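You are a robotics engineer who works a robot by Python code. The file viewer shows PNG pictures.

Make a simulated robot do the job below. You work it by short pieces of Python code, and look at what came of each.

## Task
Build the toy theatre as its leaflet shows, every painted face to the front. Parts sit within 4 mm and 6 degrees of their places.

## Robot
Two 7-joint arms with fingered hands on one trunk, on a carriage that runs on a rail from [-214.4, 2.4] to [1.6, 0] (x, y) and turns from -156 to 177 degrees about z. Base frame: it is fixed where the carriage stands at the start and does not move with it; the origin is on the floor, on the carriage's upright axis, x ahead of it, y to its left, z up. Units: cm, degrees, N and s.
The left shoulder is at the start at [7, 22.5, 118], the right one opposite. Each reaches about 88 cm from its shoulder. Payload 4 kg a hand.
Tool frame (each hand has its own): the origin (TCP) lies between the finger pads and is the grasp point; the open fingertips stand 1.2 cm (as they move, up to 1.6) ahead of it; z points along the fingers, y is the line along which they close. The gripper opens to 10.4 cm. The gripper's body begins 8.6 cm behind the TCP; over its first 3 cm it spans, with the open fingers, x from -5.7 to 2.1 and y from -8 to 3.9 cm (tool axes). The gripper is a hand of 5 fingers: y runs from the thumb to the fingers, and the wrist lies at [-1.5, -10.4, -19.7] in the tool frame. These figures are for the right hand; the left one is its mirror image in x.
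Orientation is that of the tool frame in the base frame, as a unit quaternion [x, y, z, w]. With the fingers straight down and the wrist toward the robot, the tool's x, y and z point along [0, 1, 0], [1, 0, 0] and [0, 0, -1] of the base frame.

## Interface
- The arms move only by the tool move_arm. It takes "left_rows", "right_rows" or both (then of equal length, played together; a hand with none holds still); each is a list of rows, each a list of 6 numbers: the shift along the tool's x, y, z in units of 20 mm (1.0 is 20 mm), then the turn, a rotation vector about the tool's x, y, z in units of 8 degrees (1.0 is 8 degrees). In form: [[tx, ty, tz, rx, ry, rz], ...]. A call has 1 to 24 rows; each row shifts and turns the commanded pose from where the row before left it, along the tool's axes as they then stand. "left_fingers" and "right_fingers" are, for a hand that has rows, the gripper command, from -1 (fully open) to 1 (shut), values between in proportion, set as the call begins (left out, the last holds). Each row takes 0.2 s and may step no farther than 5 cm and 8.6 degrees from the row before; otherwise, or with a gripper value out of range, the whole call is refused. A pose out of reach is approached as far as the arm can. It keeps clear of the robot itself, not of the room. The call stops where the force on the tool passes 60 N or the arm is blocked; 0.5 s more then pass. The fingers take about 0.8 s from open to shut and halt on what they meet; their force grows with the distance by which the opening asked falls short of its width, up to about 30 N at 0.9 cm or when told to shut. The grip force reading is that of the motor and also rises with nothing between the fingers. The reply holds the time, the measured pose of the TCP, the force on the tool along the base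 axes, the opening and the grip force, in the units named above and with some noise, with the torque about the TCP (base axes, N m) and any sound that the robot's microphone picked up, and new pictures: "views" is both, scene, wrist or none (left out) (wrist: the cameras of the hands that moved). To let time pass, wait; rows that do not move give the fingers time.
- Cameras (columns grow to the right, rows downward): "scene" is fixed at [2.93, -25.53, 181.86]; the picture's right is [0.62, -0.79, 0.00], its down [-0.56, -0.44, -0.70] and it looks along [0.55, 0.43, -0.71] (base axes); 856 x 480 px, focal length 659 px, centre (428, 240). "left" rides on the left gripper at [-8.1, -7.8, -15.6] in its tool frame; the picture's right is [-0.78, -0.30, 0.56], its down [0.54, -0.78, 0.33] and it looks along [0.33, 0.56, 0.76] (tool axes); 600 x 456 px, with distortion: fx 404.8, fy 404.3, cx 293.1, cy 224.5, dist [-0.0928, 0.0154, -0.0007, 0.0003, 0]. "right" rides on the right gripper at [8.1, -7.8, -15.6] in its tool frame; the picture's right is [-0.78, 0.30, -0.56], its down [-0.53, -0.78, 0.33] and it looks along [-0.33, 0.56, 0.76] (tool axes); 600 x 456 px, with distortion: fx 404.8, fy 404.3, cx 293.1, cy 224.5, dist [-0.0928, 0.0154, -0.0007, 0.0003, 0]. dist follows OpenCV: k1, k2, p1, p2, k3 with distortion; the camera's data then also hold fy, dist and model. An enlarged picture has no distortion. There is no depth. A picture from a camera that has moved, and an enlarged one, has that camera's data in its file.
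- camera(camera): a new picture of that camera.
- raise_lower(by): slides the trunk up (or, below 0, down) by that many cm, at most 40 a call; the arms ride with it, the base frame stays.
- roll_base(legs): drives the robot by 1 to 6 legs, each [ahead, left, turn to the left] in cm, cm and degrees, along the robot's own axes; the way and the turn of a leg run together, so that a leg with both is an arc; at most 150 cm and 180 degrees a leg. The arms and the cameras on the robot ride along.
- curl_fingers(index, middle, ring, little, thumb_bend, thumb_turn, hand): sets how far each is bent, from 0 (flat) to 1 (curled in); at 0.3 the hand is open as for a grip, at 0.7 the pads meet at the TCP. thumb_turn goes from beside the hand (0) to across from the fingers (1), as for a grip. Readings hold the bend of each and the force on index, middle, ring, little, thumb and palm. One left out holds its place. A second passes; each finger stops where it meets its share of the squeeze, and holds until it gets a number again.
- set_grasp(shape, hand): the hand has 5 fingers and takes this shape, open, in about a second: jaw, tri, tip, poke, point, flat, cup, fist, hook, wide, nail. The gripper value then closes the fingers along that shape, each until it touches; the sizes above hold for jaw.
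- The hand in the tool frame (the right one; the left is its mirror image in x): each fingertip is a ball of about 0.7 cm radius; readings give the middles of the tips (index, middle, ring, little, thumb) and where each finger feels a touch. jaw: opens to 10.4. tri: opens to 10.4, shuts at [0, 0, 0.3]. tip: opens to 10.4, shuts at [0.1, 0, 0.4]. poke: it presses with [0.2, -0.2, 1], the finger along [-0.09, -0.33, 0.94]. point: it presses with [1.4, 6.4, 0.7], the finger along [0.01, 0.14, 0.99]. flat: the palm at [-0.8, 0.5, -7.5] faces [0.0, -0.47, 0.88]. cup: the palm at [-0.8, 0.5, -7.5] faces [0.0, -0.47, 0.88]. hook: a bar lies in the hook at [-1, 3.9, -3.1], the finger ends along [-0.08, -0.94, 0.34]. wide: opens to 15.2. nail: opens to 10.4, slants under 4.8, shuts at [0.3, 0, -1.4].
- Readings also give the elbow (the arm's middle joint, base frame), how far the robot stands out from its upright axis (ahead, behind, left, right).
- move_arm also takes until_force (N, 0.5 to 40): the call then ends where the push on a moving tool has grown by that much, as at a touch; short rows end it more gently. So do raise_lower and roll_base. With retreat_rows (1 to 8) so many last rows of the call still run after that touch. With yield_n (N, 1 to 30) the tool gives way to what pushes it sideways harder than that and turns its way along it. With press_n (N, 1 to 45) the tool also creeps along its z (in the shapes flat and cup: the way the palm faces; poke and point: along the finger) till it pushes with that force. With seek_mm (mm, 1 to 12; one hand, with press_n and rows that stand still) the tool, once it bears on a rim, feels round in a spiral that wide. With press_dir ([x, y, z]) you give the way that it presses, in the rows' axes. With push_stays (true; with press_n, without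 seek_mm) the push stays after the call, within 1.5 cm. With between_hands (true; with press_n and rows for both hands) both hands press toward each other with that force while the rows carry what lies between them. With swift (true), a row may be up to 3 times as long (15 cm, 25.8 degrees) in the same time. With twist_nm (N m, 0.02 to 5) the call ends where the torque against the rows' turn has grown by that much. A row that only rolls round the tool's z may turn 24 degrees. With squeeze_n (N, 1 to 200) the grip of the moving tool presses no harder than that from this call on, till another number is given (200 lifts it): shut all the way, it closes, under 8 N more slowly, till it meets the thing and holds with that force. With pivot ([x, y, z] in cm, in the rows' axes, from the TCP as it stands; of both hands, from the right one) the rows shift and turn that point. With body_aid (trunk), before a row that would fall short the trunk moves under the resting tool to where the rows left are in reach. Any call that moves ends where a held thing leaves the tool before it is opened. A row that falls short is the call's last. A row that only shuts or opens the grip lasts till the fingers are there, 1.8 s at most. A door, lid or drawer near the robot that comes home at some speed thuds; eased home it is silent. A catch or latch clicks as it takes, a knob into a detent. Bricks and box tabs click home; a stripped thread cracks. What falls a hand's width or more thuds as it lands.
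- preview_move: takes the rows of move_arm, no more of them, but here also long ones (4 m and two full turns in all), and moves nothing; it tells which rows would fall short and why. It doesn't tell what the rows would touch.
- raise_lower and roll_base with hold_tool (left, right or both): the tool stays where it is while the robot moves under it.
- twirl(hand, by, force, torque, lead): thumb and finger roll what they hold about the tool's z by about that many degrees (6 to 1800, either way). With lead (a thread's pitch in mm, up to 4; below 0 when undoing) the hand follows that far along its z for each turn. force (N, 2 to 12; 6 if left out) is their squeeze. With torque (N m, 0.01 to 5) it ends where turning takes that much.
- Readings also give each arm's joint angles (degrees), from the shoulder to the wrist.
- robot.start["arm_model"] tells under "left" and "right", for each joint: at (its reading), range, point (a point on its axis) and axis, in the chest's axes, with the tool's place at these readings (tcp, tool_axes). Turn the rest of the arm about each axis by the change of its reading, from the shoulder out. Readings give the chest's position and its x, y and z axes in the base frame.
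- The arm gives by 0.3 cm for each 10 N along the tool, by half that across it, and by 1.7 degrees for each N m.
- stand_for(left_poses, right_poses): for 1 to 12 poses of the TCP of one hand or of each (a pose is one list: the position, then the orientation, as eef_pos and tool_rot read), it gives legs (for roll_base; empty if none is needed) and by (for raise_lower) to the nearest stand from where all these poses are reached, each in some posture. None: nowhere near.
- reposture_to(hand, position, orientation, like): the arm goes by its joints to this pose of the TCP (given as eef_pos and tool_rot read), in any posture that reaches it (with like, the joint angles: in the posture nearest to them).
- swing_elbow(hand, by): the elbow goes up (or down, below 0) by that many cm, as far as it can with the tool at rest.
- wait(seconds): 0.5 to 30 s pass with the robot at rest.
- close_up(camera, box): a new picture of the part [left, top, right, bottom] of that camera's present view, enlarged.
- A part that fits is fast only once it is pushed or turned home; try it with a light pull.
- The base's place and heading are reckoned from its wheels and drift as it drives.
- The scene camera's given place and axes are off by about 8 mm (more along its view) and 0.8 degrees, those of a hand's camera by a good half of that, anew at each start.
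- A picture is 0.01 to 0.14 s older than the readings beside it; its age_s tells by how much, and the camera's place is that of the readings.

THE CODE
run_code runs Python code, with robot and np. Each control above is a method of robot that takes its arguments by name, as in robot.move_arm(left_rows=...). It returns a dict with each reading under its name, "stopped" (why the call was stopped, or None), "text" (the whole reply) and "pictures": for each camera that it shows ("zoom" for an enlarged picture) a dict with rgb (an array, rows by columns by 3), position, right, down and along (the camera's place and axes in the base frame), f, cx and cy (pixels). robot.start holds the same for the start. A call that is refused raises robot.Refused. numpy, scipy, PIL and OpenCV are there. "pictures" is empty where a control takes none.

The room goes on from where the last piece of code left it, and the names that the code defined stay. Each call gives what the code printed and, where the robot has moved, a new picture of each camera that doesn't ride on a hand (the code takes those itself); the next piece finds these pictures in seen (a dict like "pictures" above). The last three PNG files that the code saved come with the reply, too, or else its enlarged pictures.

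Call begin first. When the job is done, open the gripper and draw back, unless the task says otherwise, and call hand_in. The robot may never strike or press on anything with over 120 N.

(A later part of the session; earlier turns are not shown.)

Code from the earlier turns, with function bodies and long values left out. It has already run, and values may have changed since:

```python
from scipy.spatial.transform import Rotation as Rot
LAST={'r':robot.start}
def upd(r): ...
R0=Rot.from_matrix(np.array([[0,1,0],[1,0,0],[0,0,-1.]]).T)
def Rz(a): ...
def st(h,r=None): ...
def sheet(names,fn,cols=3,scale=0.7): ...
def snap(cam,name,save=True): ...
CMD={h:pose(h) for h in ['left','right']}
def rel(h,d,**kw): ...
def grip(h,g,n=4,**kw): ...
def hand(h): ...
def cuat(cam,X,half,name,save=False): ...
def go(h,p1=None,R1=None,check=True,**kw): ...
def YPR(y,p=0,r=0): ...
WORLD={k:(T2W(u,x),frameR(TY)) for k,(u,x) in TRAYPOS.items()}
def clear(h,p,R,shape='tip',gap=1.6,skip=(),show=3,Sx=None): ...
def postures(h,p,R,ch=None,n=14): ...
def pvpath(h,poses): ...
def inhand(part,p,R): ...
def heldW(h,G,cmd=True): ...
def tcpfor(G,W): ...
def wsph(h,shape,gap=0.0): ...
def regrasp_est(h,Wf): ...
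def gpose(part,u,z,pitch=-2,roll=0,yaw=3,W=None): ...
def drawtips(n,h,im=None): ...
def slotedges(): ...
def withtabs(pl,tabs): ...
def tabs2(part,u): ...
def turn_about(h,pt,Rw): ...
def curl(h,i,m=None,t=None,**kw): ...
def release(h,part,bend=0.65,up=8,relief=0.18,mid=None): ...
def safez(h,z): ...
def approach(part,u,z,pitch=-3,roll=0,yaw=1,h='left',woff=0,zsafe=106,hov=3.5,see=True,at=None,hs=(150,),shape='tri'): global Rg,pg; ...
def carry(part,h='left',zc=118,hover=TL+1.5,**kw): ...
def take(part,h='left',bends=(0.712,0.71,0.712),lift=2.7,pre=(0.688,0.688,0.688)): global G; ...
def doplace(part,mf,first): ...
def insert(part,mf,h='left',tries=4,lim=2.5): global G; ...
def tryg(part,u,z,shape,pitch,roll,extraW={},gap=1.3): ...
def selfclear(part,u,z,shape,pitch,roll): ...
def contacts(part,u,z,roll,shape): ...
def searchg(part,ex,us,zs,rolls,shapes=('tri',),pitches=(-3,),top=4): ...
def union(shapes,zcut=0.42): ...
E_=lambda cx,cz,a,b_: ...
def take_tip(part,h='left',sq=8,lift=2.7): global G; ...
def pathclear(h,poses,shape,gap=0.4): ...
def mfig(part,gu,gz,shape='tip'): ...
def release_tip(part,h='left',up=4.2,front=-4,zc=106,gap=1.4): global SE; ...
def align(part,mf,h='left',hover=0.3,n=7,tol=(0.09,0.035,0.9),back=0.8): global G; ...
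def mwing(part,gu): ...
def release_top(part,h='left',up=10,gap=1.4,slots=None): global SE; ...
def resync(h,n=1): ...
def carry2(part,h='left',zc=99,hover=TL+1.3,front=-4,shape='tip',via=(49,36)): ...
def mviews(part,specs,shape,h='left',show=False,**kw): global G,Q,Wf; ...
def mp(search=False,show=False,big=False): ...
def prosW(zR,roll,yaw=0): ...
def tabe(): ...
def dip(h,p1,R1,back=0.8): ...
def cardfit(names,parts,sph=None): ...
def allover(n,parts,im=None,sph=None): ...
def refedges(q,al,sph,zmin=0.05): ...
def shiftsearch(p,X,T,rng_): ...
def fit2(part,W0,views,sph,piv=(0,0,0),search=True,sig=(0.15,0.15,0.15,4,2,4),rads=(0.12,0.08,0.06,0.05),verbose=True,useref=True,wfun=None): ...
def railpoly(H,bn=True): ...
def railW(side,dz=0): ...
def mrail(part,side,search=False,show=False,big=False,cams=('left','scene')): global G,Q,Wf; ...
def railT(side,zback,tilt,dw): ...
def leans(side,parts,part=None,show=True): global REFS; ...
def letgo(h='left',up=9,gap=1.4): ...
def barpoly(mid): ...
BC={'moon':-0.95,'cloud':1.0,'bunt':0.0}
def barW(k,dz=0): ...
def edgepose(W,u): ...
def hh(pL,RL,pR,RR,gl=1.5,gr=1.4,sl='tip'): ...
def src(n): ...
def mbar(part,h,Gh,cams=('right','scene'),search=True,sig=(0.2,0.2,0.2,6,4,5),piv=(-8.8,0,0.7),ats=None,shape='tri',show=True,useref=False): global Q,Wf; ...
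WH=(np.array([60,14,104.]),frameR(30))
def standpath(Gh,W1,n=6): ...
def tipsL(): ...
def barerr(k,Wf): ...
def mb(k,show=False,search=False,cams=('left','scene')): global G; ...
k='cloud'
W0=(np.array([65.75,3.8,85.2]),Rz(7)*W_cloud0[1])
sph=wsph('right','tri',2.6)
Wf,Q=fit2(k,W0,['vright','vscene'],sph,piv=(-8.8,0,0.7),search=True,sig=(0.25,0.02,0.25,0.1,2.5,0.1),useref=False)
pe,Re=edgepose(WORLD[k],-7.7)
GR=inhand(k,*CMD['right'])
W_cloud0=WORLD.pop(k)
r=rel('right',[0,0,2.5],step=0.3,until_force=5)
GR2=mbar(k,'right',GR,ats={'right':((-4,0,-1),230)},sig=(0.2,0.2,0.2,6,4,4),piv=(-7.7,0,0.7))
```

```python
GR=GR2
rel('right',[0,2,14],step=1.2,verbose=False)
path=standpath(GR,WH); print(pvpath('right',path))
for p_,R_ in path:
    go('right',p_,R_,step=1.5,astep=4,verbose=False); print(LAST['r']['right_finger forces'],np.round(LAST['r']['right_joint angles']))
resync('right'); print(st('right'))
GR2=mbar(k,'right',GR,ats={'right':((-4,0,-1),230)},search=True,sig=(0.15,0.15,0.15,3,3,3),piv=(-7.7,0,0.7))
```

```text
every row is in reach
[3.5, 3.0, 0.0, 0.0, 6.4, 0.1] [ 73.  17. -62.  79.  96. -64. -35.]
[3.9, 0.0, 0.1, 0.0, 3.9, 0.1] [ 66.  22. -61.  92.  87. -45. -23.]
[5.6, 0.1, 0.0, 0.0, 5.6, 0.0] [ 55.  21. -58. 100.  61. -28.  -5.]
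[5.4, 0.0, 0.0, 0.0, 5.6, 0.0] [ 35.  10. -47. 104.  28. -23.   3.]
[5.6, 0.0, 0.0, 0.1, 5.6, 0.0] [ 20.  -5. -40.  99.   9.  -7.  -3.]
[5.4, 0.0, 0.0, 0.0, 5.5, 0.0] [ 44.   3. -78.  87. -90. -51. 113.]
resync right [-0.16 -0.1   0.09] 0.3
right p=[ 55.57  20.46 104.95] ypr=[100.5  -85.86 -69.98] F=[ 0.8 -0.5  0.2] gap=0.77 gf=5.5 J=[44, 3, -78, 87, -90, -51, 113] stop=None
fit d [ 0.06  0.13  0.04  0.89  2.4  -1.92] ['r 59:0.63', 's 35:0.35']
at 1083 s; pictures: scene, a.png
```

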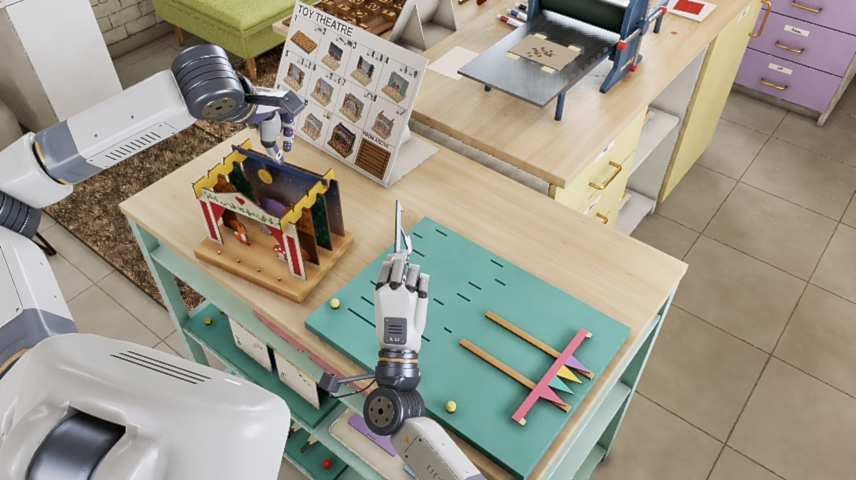

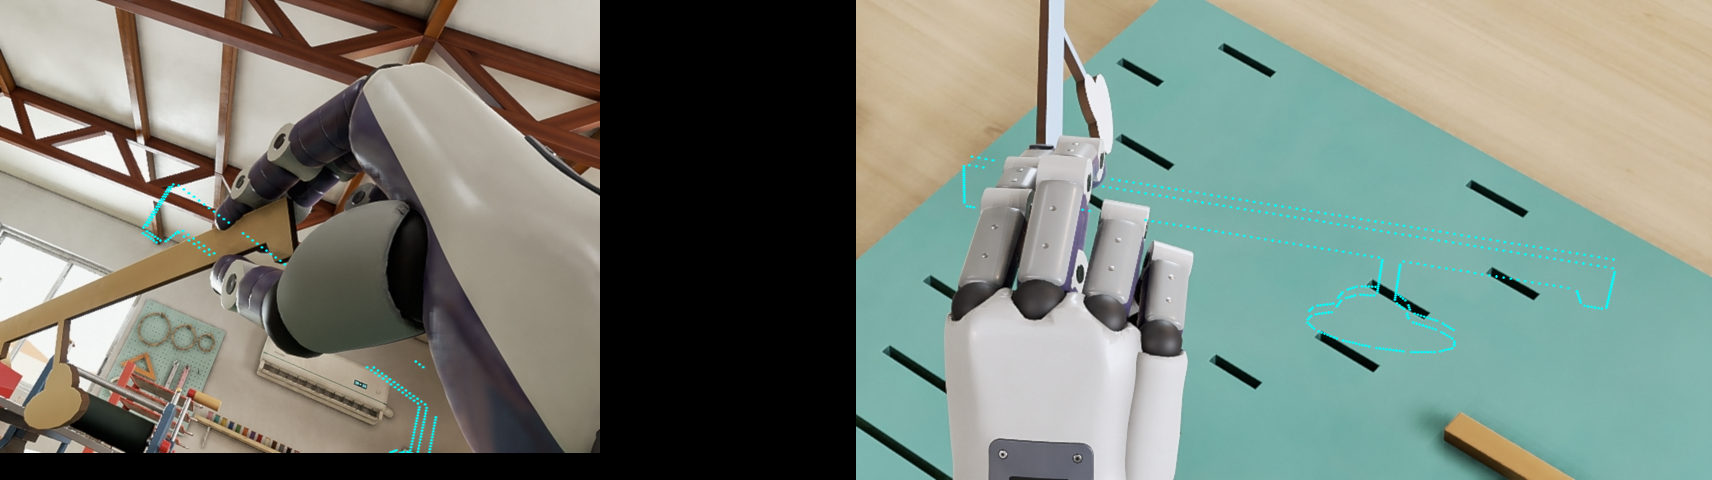

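```python
hand('right'); print(LAST['r'].get('right_touch'),[ (kk,LAST['r'][kk]) for kk in LAST['r'] if 'touch' in kk])
Wp=heldW('right',GR); piv=Wp[0]+Wp[1].apply([-8.3,0,0.7]); ax=CMD['right'][1].apply([0,1,0])
cuat('scene',piv+np.array([7,6,0]),70,'vscene'); snap('right','vright',False); snap('left','vleft',False)
sph=np.r_[wsph('right','tri',0.8),wsph('left','tip',1.3)]
best=None
for a in [70,80,90]:
    Rq=Rot.from_rotvec(ax*np.radians(a)); W0=(piv+Rq.apply(Wp[0]-piv),Rq*Wp[1])
    Wf,Q=fit2(k,W0,['vright','vscene'],sph,piv=(-8.3,0,0.7),search=True,sig=(0.3,0.25,0.25,8,6,4),useref=False)
    print(Wf[0],np.degrees(np.arctan2(*Wf[1].apply([1,0,0])[[1,0]])),Wf[1].apply([1,0,0]),Wf[1].apply([0,0,1]))
    globals()['Wc%d'%a]=(Wf,Q)
Wf,Q=Wc80
WORLD[k]=Wf; sheet([allover(q,[k],sph=sph) for q in Q]+[allover('vleft',[k])],'a.png',2,1); WORLD.pop(k);
```

```text
right fingers gap 0.77 bend [0.66, 0.67, 0.95, 0.96, 0.67, 1.0] tips [[0.55, 1.14, 0.52], [-1.09, 1.1, 0.36], [-2.53, -0.67, -5.45], [-3.51, -0.73, -6.16], [-0.27, -1.09, 0.26]] ff [5.3, 0.0, 0.1, 0.1, 5.6, 0.0] gf 5.5
[[0.4, 0.8, 0.51], None, None, None, [0.03, -0.53, 0.34]] [('right_touch', [[0.4, 0.8, 0.51], None, None, None, [0.03, -0.53, 0.34]])]
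fit d [-0.39  0.49 -0.08  9.6   5.52  8.01] ['r 356:0.59', 's 52:0.29']
[ 62.87  24.08 102.69] 17.92854238844017 [ 0.94  0.3  -0.16] [ 0.19 -0.08  0.98]
fit d [  0.03   0.14   0.11 -14.25  -6.87   4.79] ['r 307:0.65', 's 43:0.32']
[ 63.27  24.63 104.38] 25.473408574310714 [0.9  0.43 0.02] [-0.14  0.25  0.96]
fit d [ -0.01   0.07   0.08 -19.8    6.82  10.65] ['r 481:0.22', 's 208:0.15']
[ 61.95  25.89 102.18] 38.74021516479831 [ 0.76  0.61 -0.25] [-0.04  0.42  0.91]
at 1083 s; pictures: a.png
```

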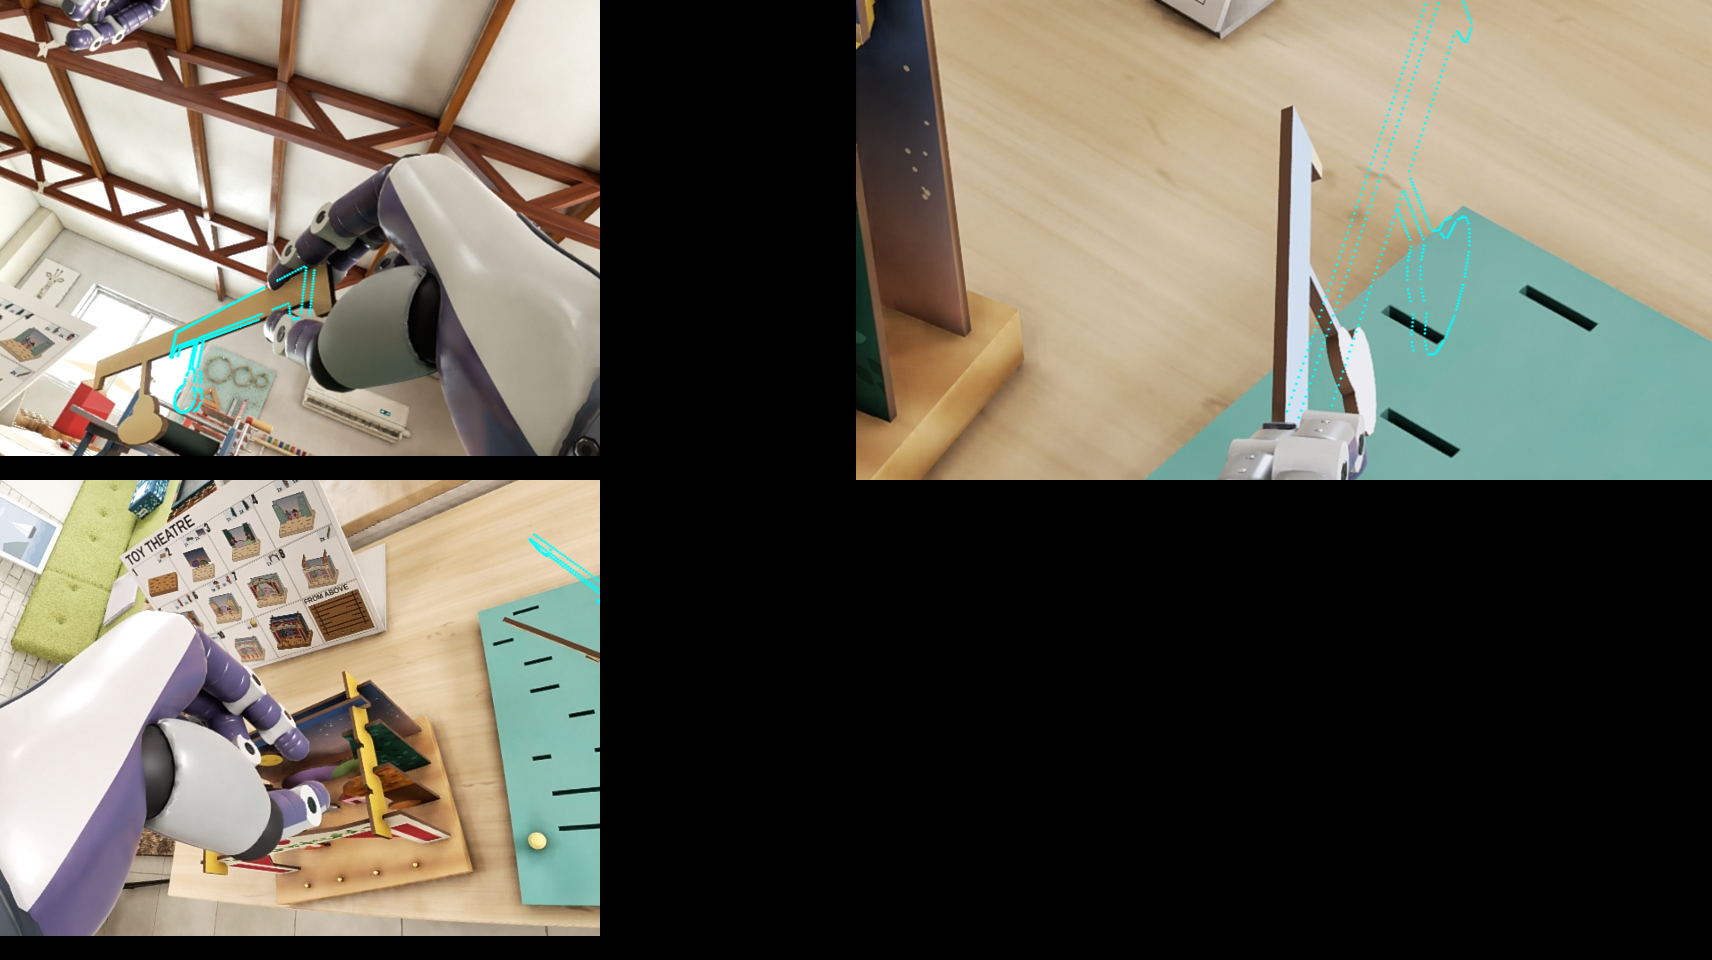

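```python
Wf,Q=fit2(k,Wc90[0],['vright','vscene','vleft'],sph,piv=(-8.3,0,0.7),search=False,sig=(0.3,0.25,0.25,4,3,3),useref=False)
Wb=Wf; GR=regrasp_est('right',Wf); print(Wf[0],Wf[1].as_matrix().round(2))
WORLD[k]=Wf; sheet([allover(q,[k],sph=sph) for q in Q],'a.png',2,1); WORLD.pop(k)
pR,RR=CMD['right']
for roll in [-20,0,20]:
    pL,RL=gpose(k,BC[k],0.75,-4,roll,2,W=Wb)
    print(roll,pL.round(1),(RL*R0.inv()).as_euler('ZYX',degrees=True).round(),hh(pL,RL,pR,RR))
    for o_ in postures('left',pL,RL,n=10)[:3]: print('  L',round(o_[0],2),o_[1].round(),o_[2].round(1))
    print('   ',pvpath('left',[(pL-RL.apply([0,0,10]),RL),(pL,RL)]))
print(st('left'))
```

```text
fit d [-0.03 -0.08  0.03 -0.88 -0.12  0.59] ['r 487:0.19', 's 367:0.08', 'l 143:0.37']
[ 61.93  25.89 102.23] [[ 0.75 -0.66 -0.05]
 [ 0.61  0.66  0.43]
 [-0.25 -0.35  0.9 ]]
-20 [ 62.5  26.9 103. ] [137.  17.  -4.] (np.float64(2.85), array([ 4.4,  1.7, -4.8]), array([0.8, 1.4, 0.4]))
  L 0.14 [ 111.   29. -117.   67.  -73.  102.   -9.] [ 35.9  37.3 128.2]
  L 0.32 [ 114.   27. -123.   67.  111.  -99.  170.] [ 35.7  36.7 129.6]
  L 0.34 [122. -21. 144.  67.  24.  77. -58.] [ 35.   11.4 134. ]
    every row is in reach
0 [ 62.6  27.  103. ] [136.  16.  16.] (np.float64(5.08), array([ 4.4,  1.7, -4.8]), array([0.8, 1.4, 0.4]))
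  L 0.19 [ 106.   24. -118.   47.  -62.  110.  -33.] [ 37.7  34.7 126.3]
  L 0.26 [108. -15. 124.  47.  42. 103. -76.] [ 38.9  15.1 127.5]
  L 0.29 [ 106.   25. -116.   47.  116. -111.  147.] [ 37.7  34.9 125.8]
    every row is in reach
20 [ 62.7  27.  102.9] [134.  16.  35.] (np.float64(7.4), array([ 4.3,  1.1, -4.8]), array([0.8, 1.4, 0.4]))
    left hand would fall short: row 1, 2 (row 1: joint 3, 6 at its end (1 is at the shoulder); short by 4.1 cm and 28.0 degrees; no clear posture reaches the last pose from here; it does with the tool turned by [20.0, -21.0, 8.0] degrees about the base axes; with body_aid the robot looks for a place from which the rows are in reach)
left p=[ 53.74  41.97 117.67] ypr=[22.1  -3.94  0.3 ] F=[-0.8  0.2 -1. ] gap=1.29 gf=0.1 J=[129, 73, -104, 106, 74, -85, 52] stop=None
at 1083 s; pictures: scene, a.png
```

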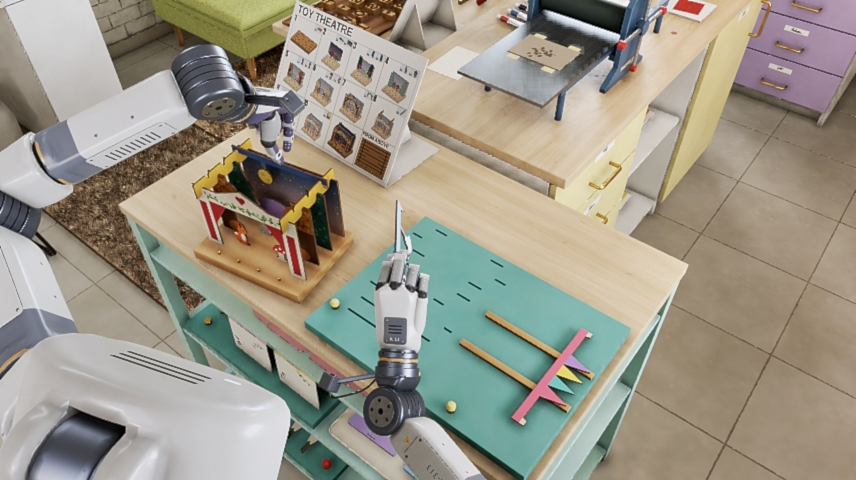

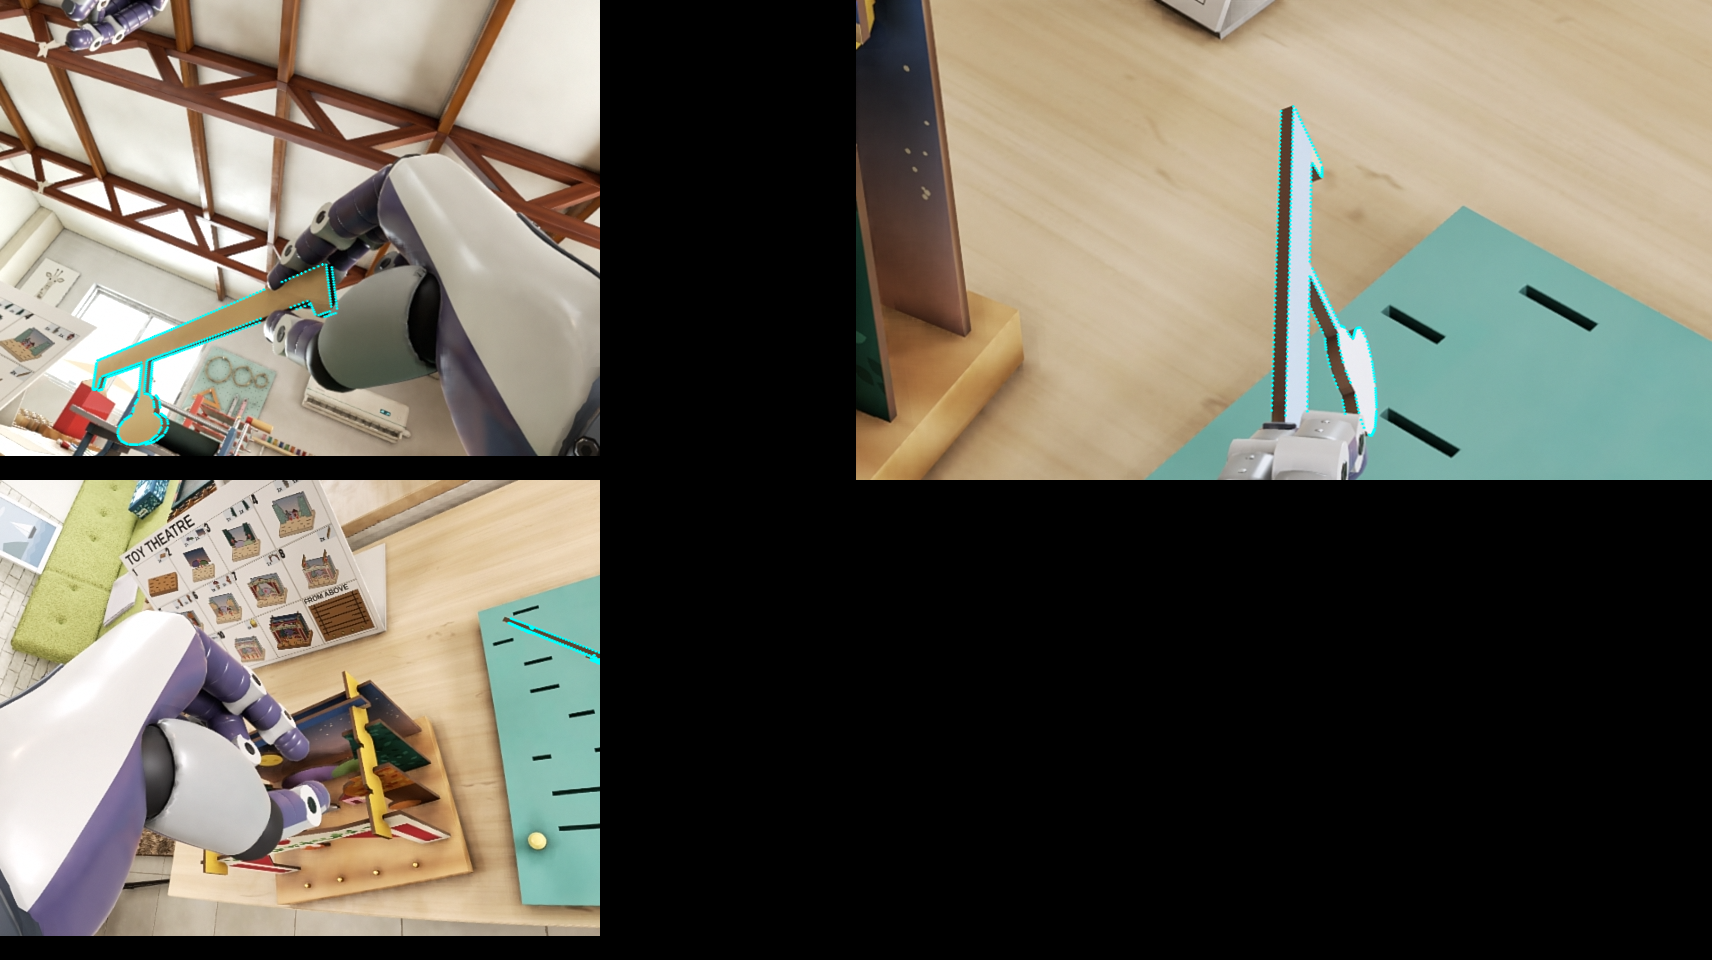

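```python
pL,RL=gpose(k,BC[k],0.75,-4,-10,2,W=Wb); zt=RL.apply([0,0,1])
w1=(np.array([58,36,118.]),YPR(80,6,0)); w2=(pL-zt*12,RL)
print(pvpath('left',[w1,w2,(pL,RL)]),[hh(pL-zt*d_,RL,pR,RR)[0] for d_ in (12,8,4,0)])
go('left',*w1,step=2,astep=6); go('left',*w2,step=2,astep=6); resync('left'); hand('right')
go('left',pL-zt*4,RL,step=1); resync('left')
GR2=mbar(k,'right',GR,cams=('left','scene','right'),ats={'right':((-2,0,-1),230),'left':((2,0,0),260)},search=False,sig=(0.15,0.15,0.15,2,2,2),piv=(-8.3,0,0.7))
```

```text
every row is in reach [np.float64(11.4), np.float64(9.01), np.float64(6.39), np.float64(3.92)]
left p=[ 57.76  36.03 117.85] ypr=[80.01  6.    0.17] F=[ 0.2  0.4 -0.4] gap=1.29 gf=0.1 J=[128, 43, -114, 82, 87, -109, 108] stop=None
left p=[ 60.7   30.13 114.22] ypr=[136.59  16.58   6.05] F=[0.5 0.  0.3] gap=1.29 gf=0.0 J=[121, 28, -120, 55, 116, -115, 154] stop=None
resync left [-0.27 -0.06 -0.22] 0.22
right fingers gap 0.77 bend [0.66, 0.67, 0.95, 0.96, 0.67, 1.0] tips [[0.55, 1.14, 0.52], [-1.09, 1.1, 0.36], [-2.53, -0.67, -5.45], [-3.51, -0.73, -6.16], [-0.27, -1.09, 0.26]] ff [5.4, 0.1, 0.0, 0.0, 5.6, 0.0] gf 5.9
left p=[ 62.15  28.   106.73] ypr=[136.72  16.53   5.92] F=[ 0.   0.3 -0.3] gap=1.29 gf=0.1 J=[113, 28, -119, 58, 114, -108, 157] stop=None
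fit d [ 0.04 -0.04  0.04  0.06  0.09  0.52] ['l 315:0.09', 's 269:0.11', 'r 493:0.17']
at 1092 s; pictures: scene, a.png
```

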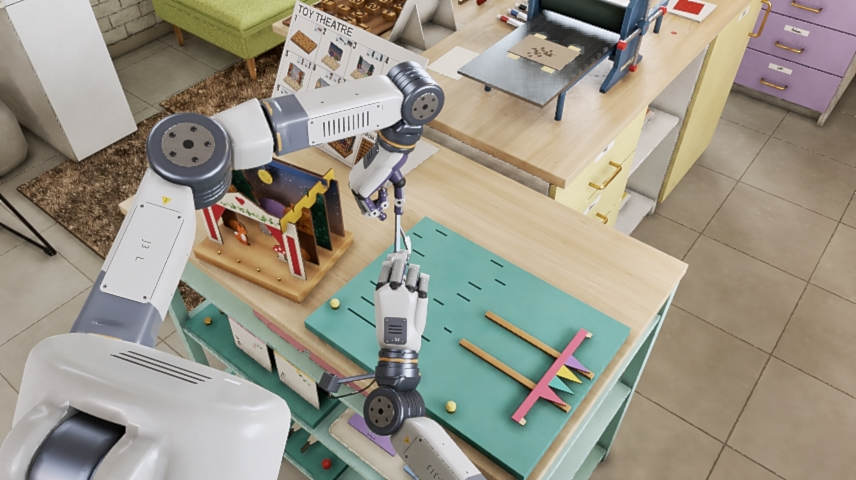

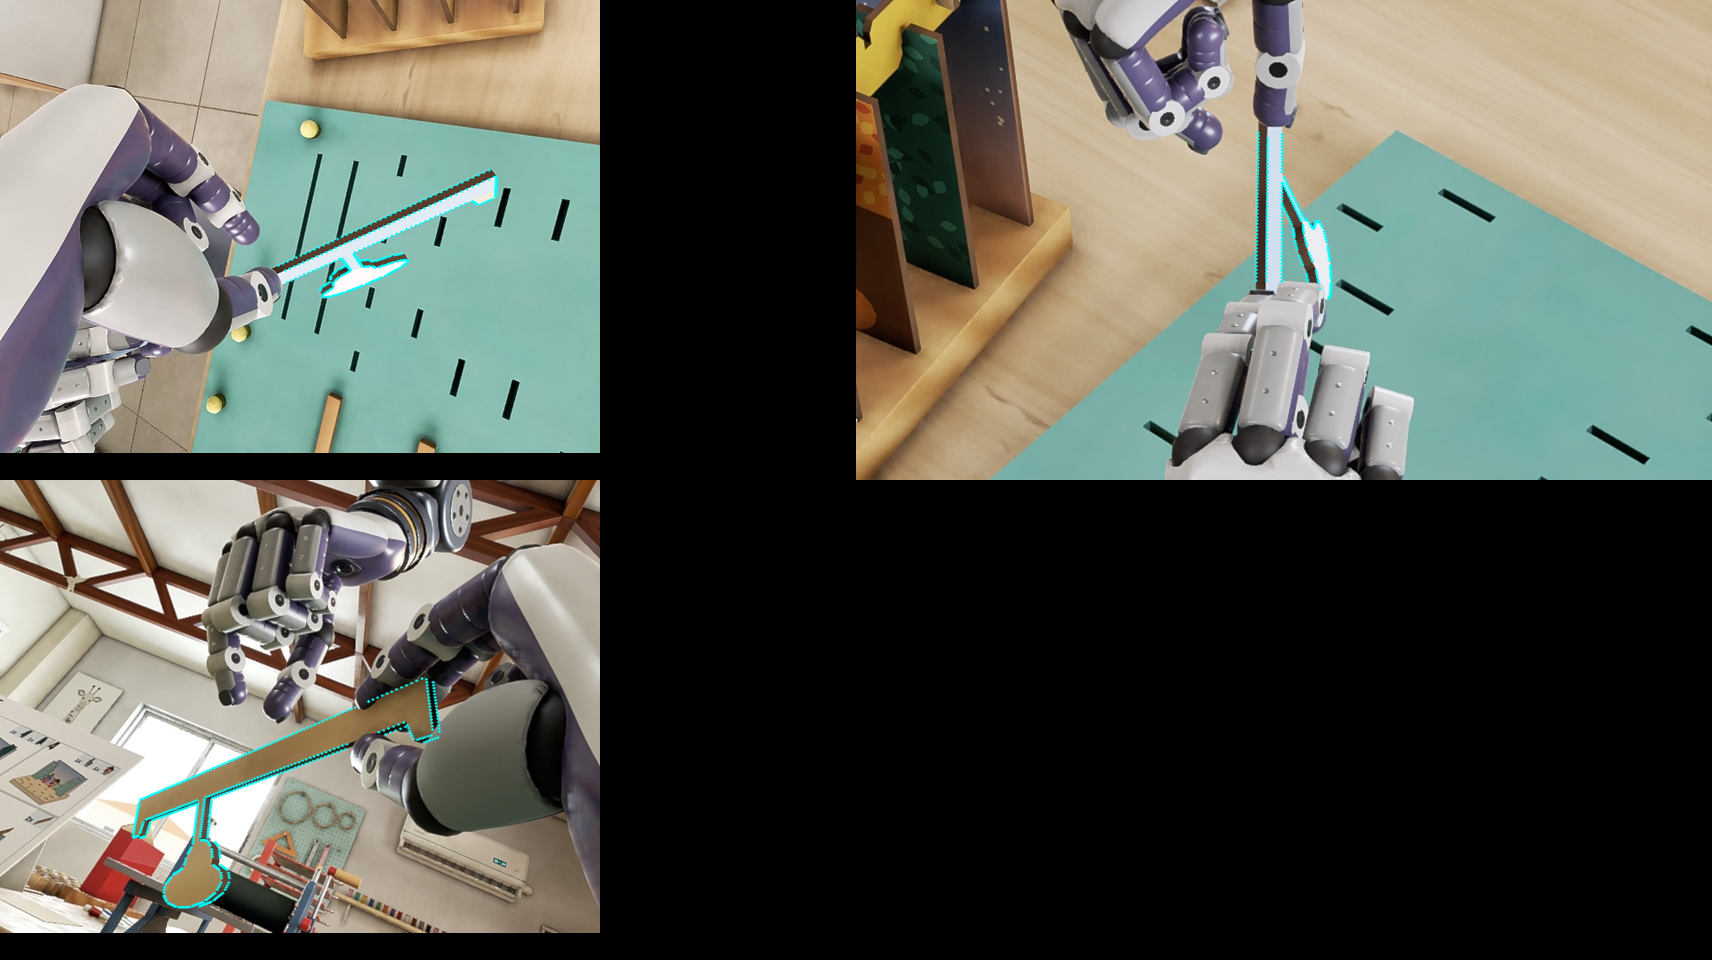

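```python
GR=GR2; Wb=heldW('right',GR)
pL,RL=gpose(k,BC[k],0.75,-4,-10,2,W=Wb); zt=RL.apply([0,0,1])
go('left',pL-zt*2.6,RL,step=0.5,verbose=False)
r=go('left',pL,RL,step=0.4,until_force=2); print(LAST['r']['left_finger forces'],LAST['r']['right_finger forces'])
cuat('left',Wb[0]+Wb[1].apply([BC[k],0,0.7]),100,'v0'); cuat('scene',Wb[0]+Wb[1].apply([BC[k],0,0.7]),40,'v1')
WORLD[k]=Wb; sheet([drawtips(n,'left',allover(n,[k])) for n in ['v0','v1']],'b.png',2,1); WORLD.pop(k);
grip('left',0,7,squeeze_n=10); print(st('left')); hand('left'); hand('right')
lf=LAST['r']['left_finger forces']
assert lf[0]>4 and lf[4]>4
WORLD[k]=Wb; G=inhand(k,*CMD['left']); WORLD.pop(k)
G2=mbar(k,'left',G,cams=('left','scene'),ats={'left':((2,0,0),260)},search=True,sig=(0.15,0.15,0.15,4,3,3),piv=(BC[k],0,0.75))
```

```text
left p=[ 62.6   26.94 103.07] ypr=[137.19  16.48   6.61] F=[-0.5  0.2  0.5] gap=1.29 gf=0.1 J=[110, 26, -121, 57, 116, -104, 158] stop=None
[0.1, 0.0, 0.0, 0.0, 0.1, 0.0] [5.6, 0.0, 0.0, 0.1, 5.6, 0.0]
left p=[ 62.6   26.96 103.07] ypr=[137.19  16.48   6.61] F=[ 0.7  0.5 -0.3] gap=0.07 gf=10.2 J=[110, 26, -121, 57, 116, -104, 158] stop=None
left tip gap 0.07 bend [0.7, 1.0, 1.0, 1.0, 0.69, 1.0] tips [[-0.2, 0.51, 0.44], [0.76, -0.24, -5.88], [2.59, -0.49, -6.46], [3.76, -0.53, -7.14], [-0.06, -0.78, 0.33]] ff [9.0, 0.0, 0.0, 0.1, 9.0, 0.0] gf 10.2
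right fingers gap 0.77 bend [0.66, 0.67, 0.95, 0.96, 0.67, 1.0] tips [[0.55, 1.14, 0.52], [-1.09, 1.1, 0.36], [-2.53, -0.67, -5.45], [-3.51, -0.73, -6.16], [-0.27, -1.09, 0.26]] ff [5.4, 0.0, 0.0, 0.1, 5.5, 0.0] gf 5.2
fit d [-0.03 -0.2  -0.01 -0.43 -0.4  -1.69] ['l 311:0.08', 's 201:0.12']
at 1097 s; pictures: scene, b.png, a.png
```

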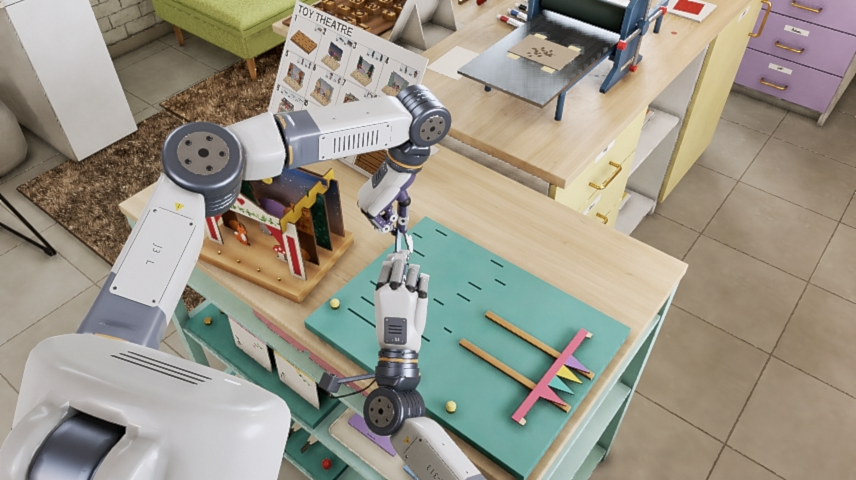

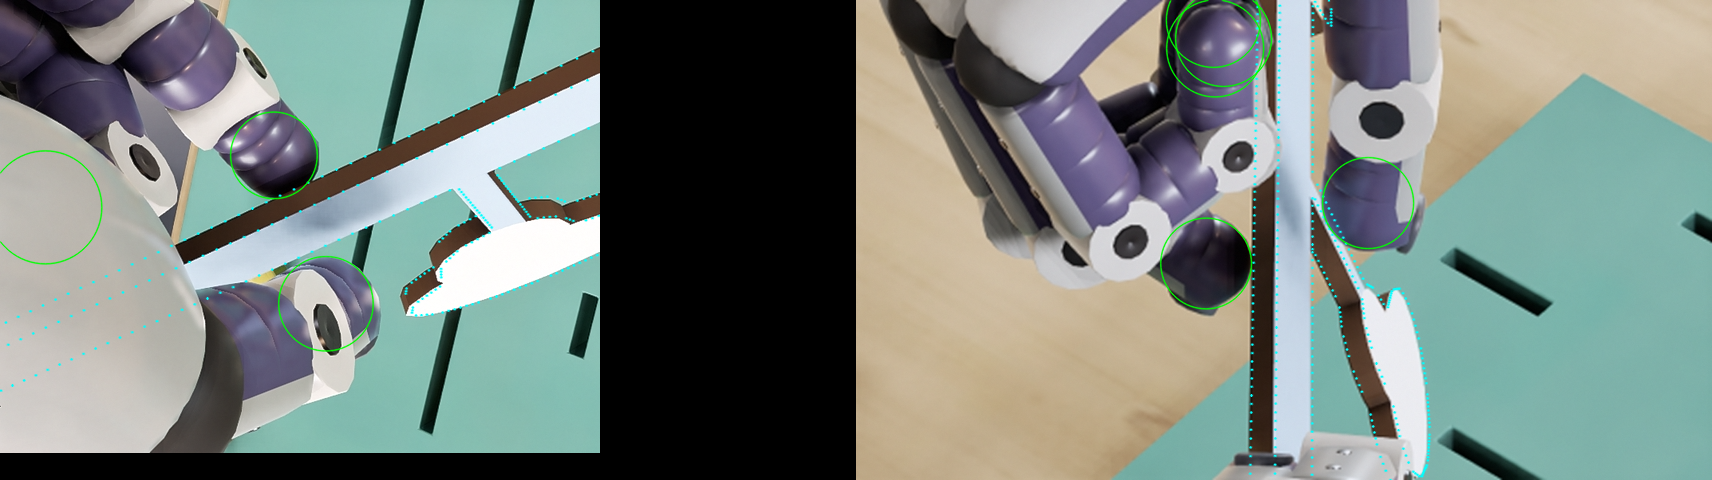

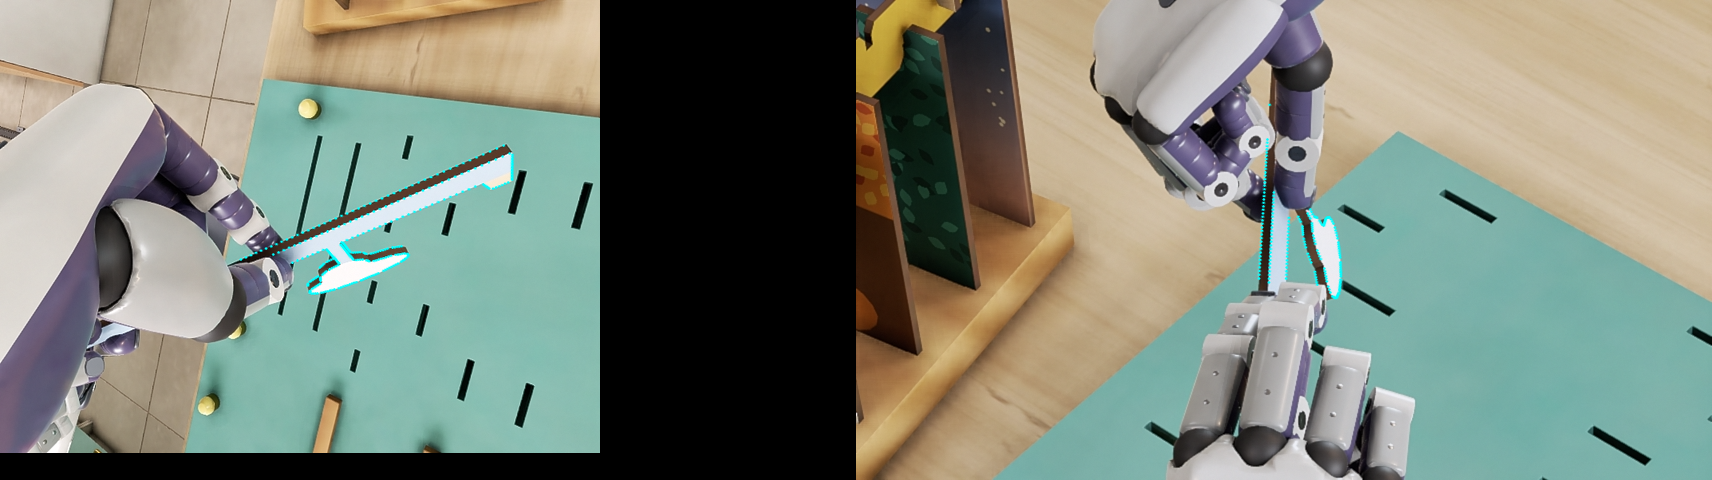

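```python
G=G2
curl('right',0.65,0.65,0.652); curl('right',0.55,0.55,0.53); hand('right'); print(tipsL())
Wb=heldW('left',G)
r=rel('right',Wb[1].apply([-8,0,0]),step=0.6,until_force=2.5); print(LAST['r']['right_finger forces'],tipsL())
G2=mbar(k,'left',G,cams=('left','scene'),ats={'left':((2,0,0),260)},search=True,sig=(0.15,0.15,0.15,4,3,3),piv=(BC[k],0,0.75))
```

```text
right fingers gap 4.19 bend [0.55, 0.56, 0.95, 0.96, 0.55, 1.0] tips [[0.6, 2.74, 0.36], [-1.15, 2.64, 0.38], [-2.53, -0.67, -5.45], [-3.51, -0.73, -6.16], [-0.36, -2.87, 0.2]] ff [0.0, 0.0, 0.1, 0.2, 0.0, 0.0] gf 0.1
([-0.2, 0.51, 0.44], [-0.06, -0.78, 0.33], 9.0, 9.1)
right p=[ 49.71  15.86 106.85] ypr=[ 99.8  -85.8  -69.24] F=[-0.1 -0.8 -0.2] gap=4.22 gf=0.0 J=[39, 12, -78, 106, -85, -52, 101] stop=None
[0.1, 0.0, 0.0, 0.0, 0.1, 0.1] ([-0.02, 0.45, 0.4], [-0.03, -0.88, 0.16], 9.0, 9.0)
fit d [-0.02  0.02 -0.02 -2.52  0.8  -0.78] ['l 312:0.09', 's 309:0.11']
at 1103 s; pictures: scene, a.png
```

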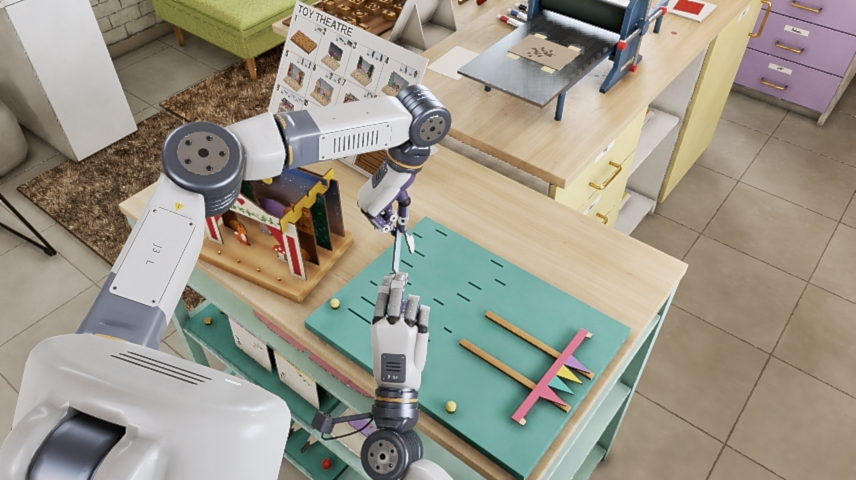

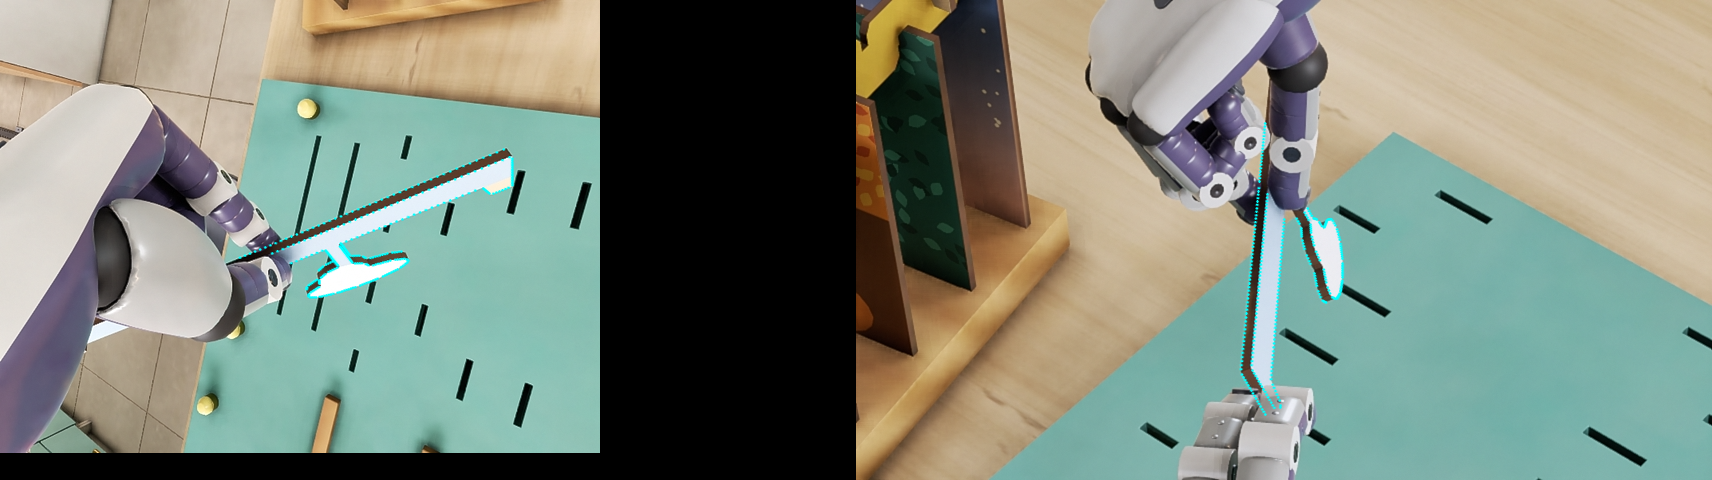

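```python
G=G2
rel('right',[0,-14,0],verbose=False)
pt,Rt=tcpfor(G,barW(k)); print(pt,(Rt*R0.inv()).as_euler('ZYX',degrees=True), clear('left',pt,Rt,'tip',0.4), clear('left',pt,Rt,'tip',1.4))
w0=(CMD['left'][0]+[0,0,4],CMD['left'][1]); w1=(np.array([62,28,109.]),Rz(70)*Rt); w2=(np.array([61,36,113.]),Rz(10)*Rt); w3=(pt+[0,0,11],Rt)
print(pvpath('left',[w0,w1,w2,w3]))
for w in [w0,w1,w2,w3]: go('left',*w,step=1.5,astep=4,verbose=False); print(tipsL(),np.round(LAST['r']['left_joint angles']))
resync('left'); upd(robot.wait(seconds=1))
mb(k,True,True)
```

```text
[ 60.11  56.53 101.06] [ 14.92  -6.49 -10.65] ([(1.6, 'moon', [-0.3, 2.1, -0.9]), (3.27, 'pros', [0.0, -2.4, -2.9]), (4.44, 'back', [-0.3, 2.1, -0.9])], 99.88) ([(1.21, 'moon', [-0.3, 2.6, -0.9]), (2.95, 'pros', [0.0, -2.8, -2.9]), (4.09, 'back', [-0.3, 2.6, -0.9])], 99.82)
every row is in reach
([-0.02, 0.45, 0.4], [0.1, -0.83, 0.16], 9.0, 9.1) [ 113.   25. -119.   54.  116. -109.  157.]
([-0.02, 0.45, 0.4], [0.1, -0.83, 0.16], 9.1, 9.1) [ 125.   28. -129.   88.   84.  -96.  137.]
([-0.16, 0.66, 0.36], [0.1, -0.83, 0.16], 9.0, 9.3) [ 131.   63. -120.  103.   73.  -65.   70.]
([-0.16, 0.66, 0.36], [0.1, -0.83, 0.16], 9.2, 9.1) [ 128.   76. -118.   75.   96.  -56.   16.]
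fit d [-0.06  0.26  0.32  0.76 -0.56 -0.3 ] ['l 321:0.11 1116:0.14', 's 427:0.17 995:0.22']
cloud err L [-0.05  0.32 11.21] R [-0.05  0.22 11.4 ] rot [ 0.8 -0.6 -0.3]
at 1118 s; pictures: scene, a.png
```

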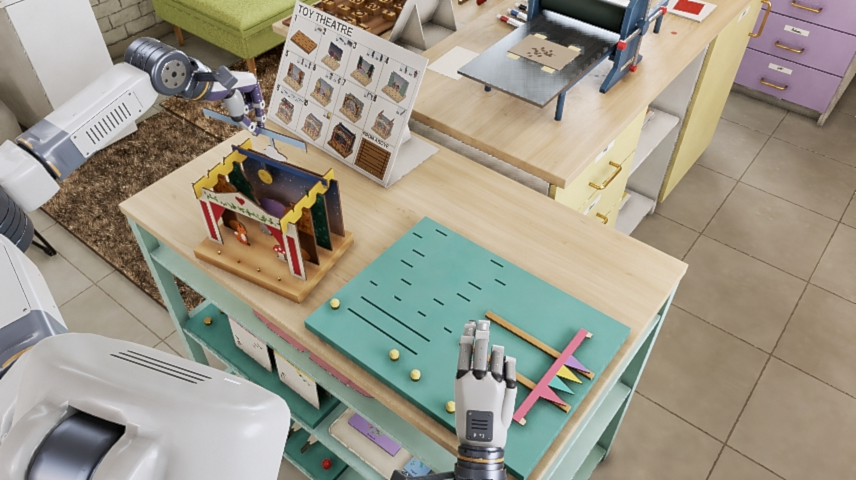

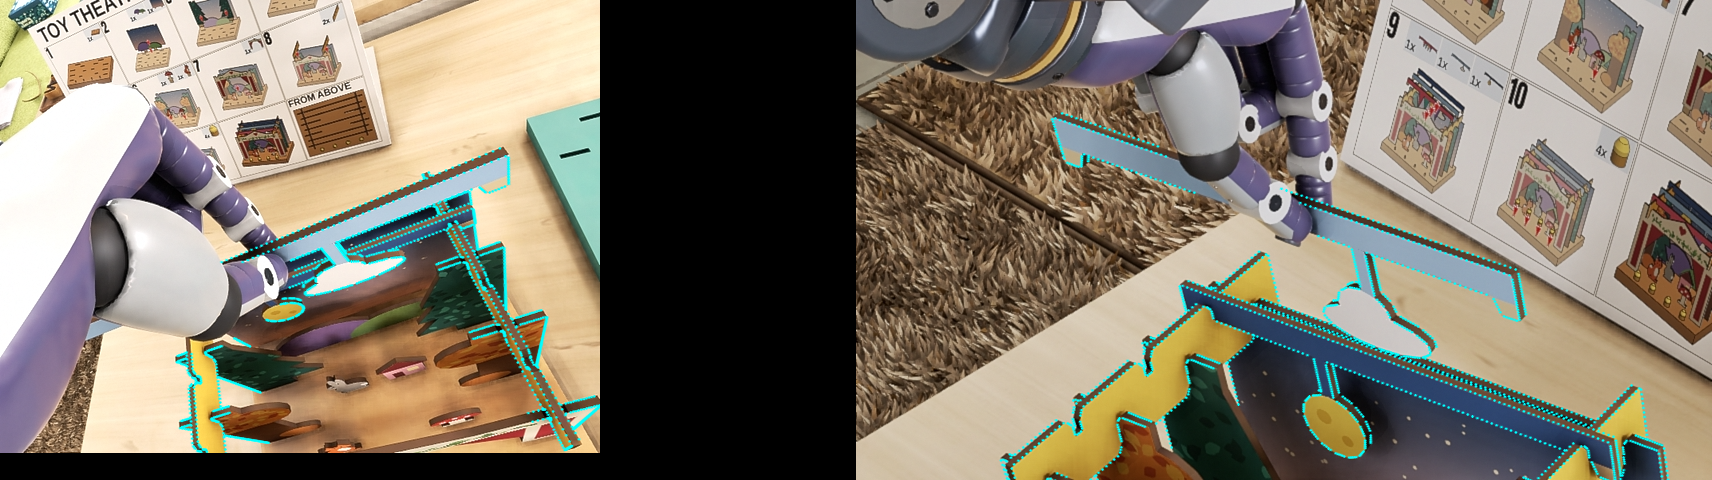

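```python
p_,R_=tcpfor(G,barW(k,6.5)); go('left',p_,R_,step=1,astep=1.5,verbose=False); mb(k)
p_,R_=tcpfor(G,barW(k,2.6)); r=go('left',p_,R_,step=0.5,until_force=2); print(tipsL()); e=mb(k)
assert not r['stopped']
p_,R_=tcpfor(G,barW(k,1.3)); r=go('left',p_,R_,step=0.3,until_force=2,verbose=False); print(r['stopped']); e=mb(k,True)
```

```text
fit d [-0.04  0.02  0.01 -0.13  0.14 -0.27] ['l 316:0.13 983:0.17', 's 421:0.13 1010:0.23']
cloud err L [-0.05  0.07  6.54] R [-0.05 -0.03  6.49] rot [-0.1  0.1 -0.3]
left p=[ 59.82  56.43 103.53] ypr=[15.04 -5.93 -9.79] F=[ 0.2 -0.2  0.4] gap=0.0 gf=10.0 J=[124, 78, -125, 79, 94, -45, 18] stop=None
([-0.44, 0.56, 0.51], [-0.14, -0.67, 0.23], 8.5, 8.5)
fit d [-0.05  0.08 -0.08  0.29 -0.74 -0.19] ['l 184:0.39 817:0.21', 's 115:0.47 1189:0.26']
cloud err L [-0.04  0.13  2.38] R [-0.04  0.06  2.64] rot [ 0.3 -0.7 -0.2]
None
fit d [ 0.2  -0.    0.02 -2.47  1.03  2.25] ['l 218:0.43 800:0.23', 's 225:0.38 1161:0.25']
cloud err L [ 0.19 -0.46  1.53] R [0.17 0.31 1.15] rot [-2.5  1.   2.2]
at 1123 s; pictures: scene, a.png
```

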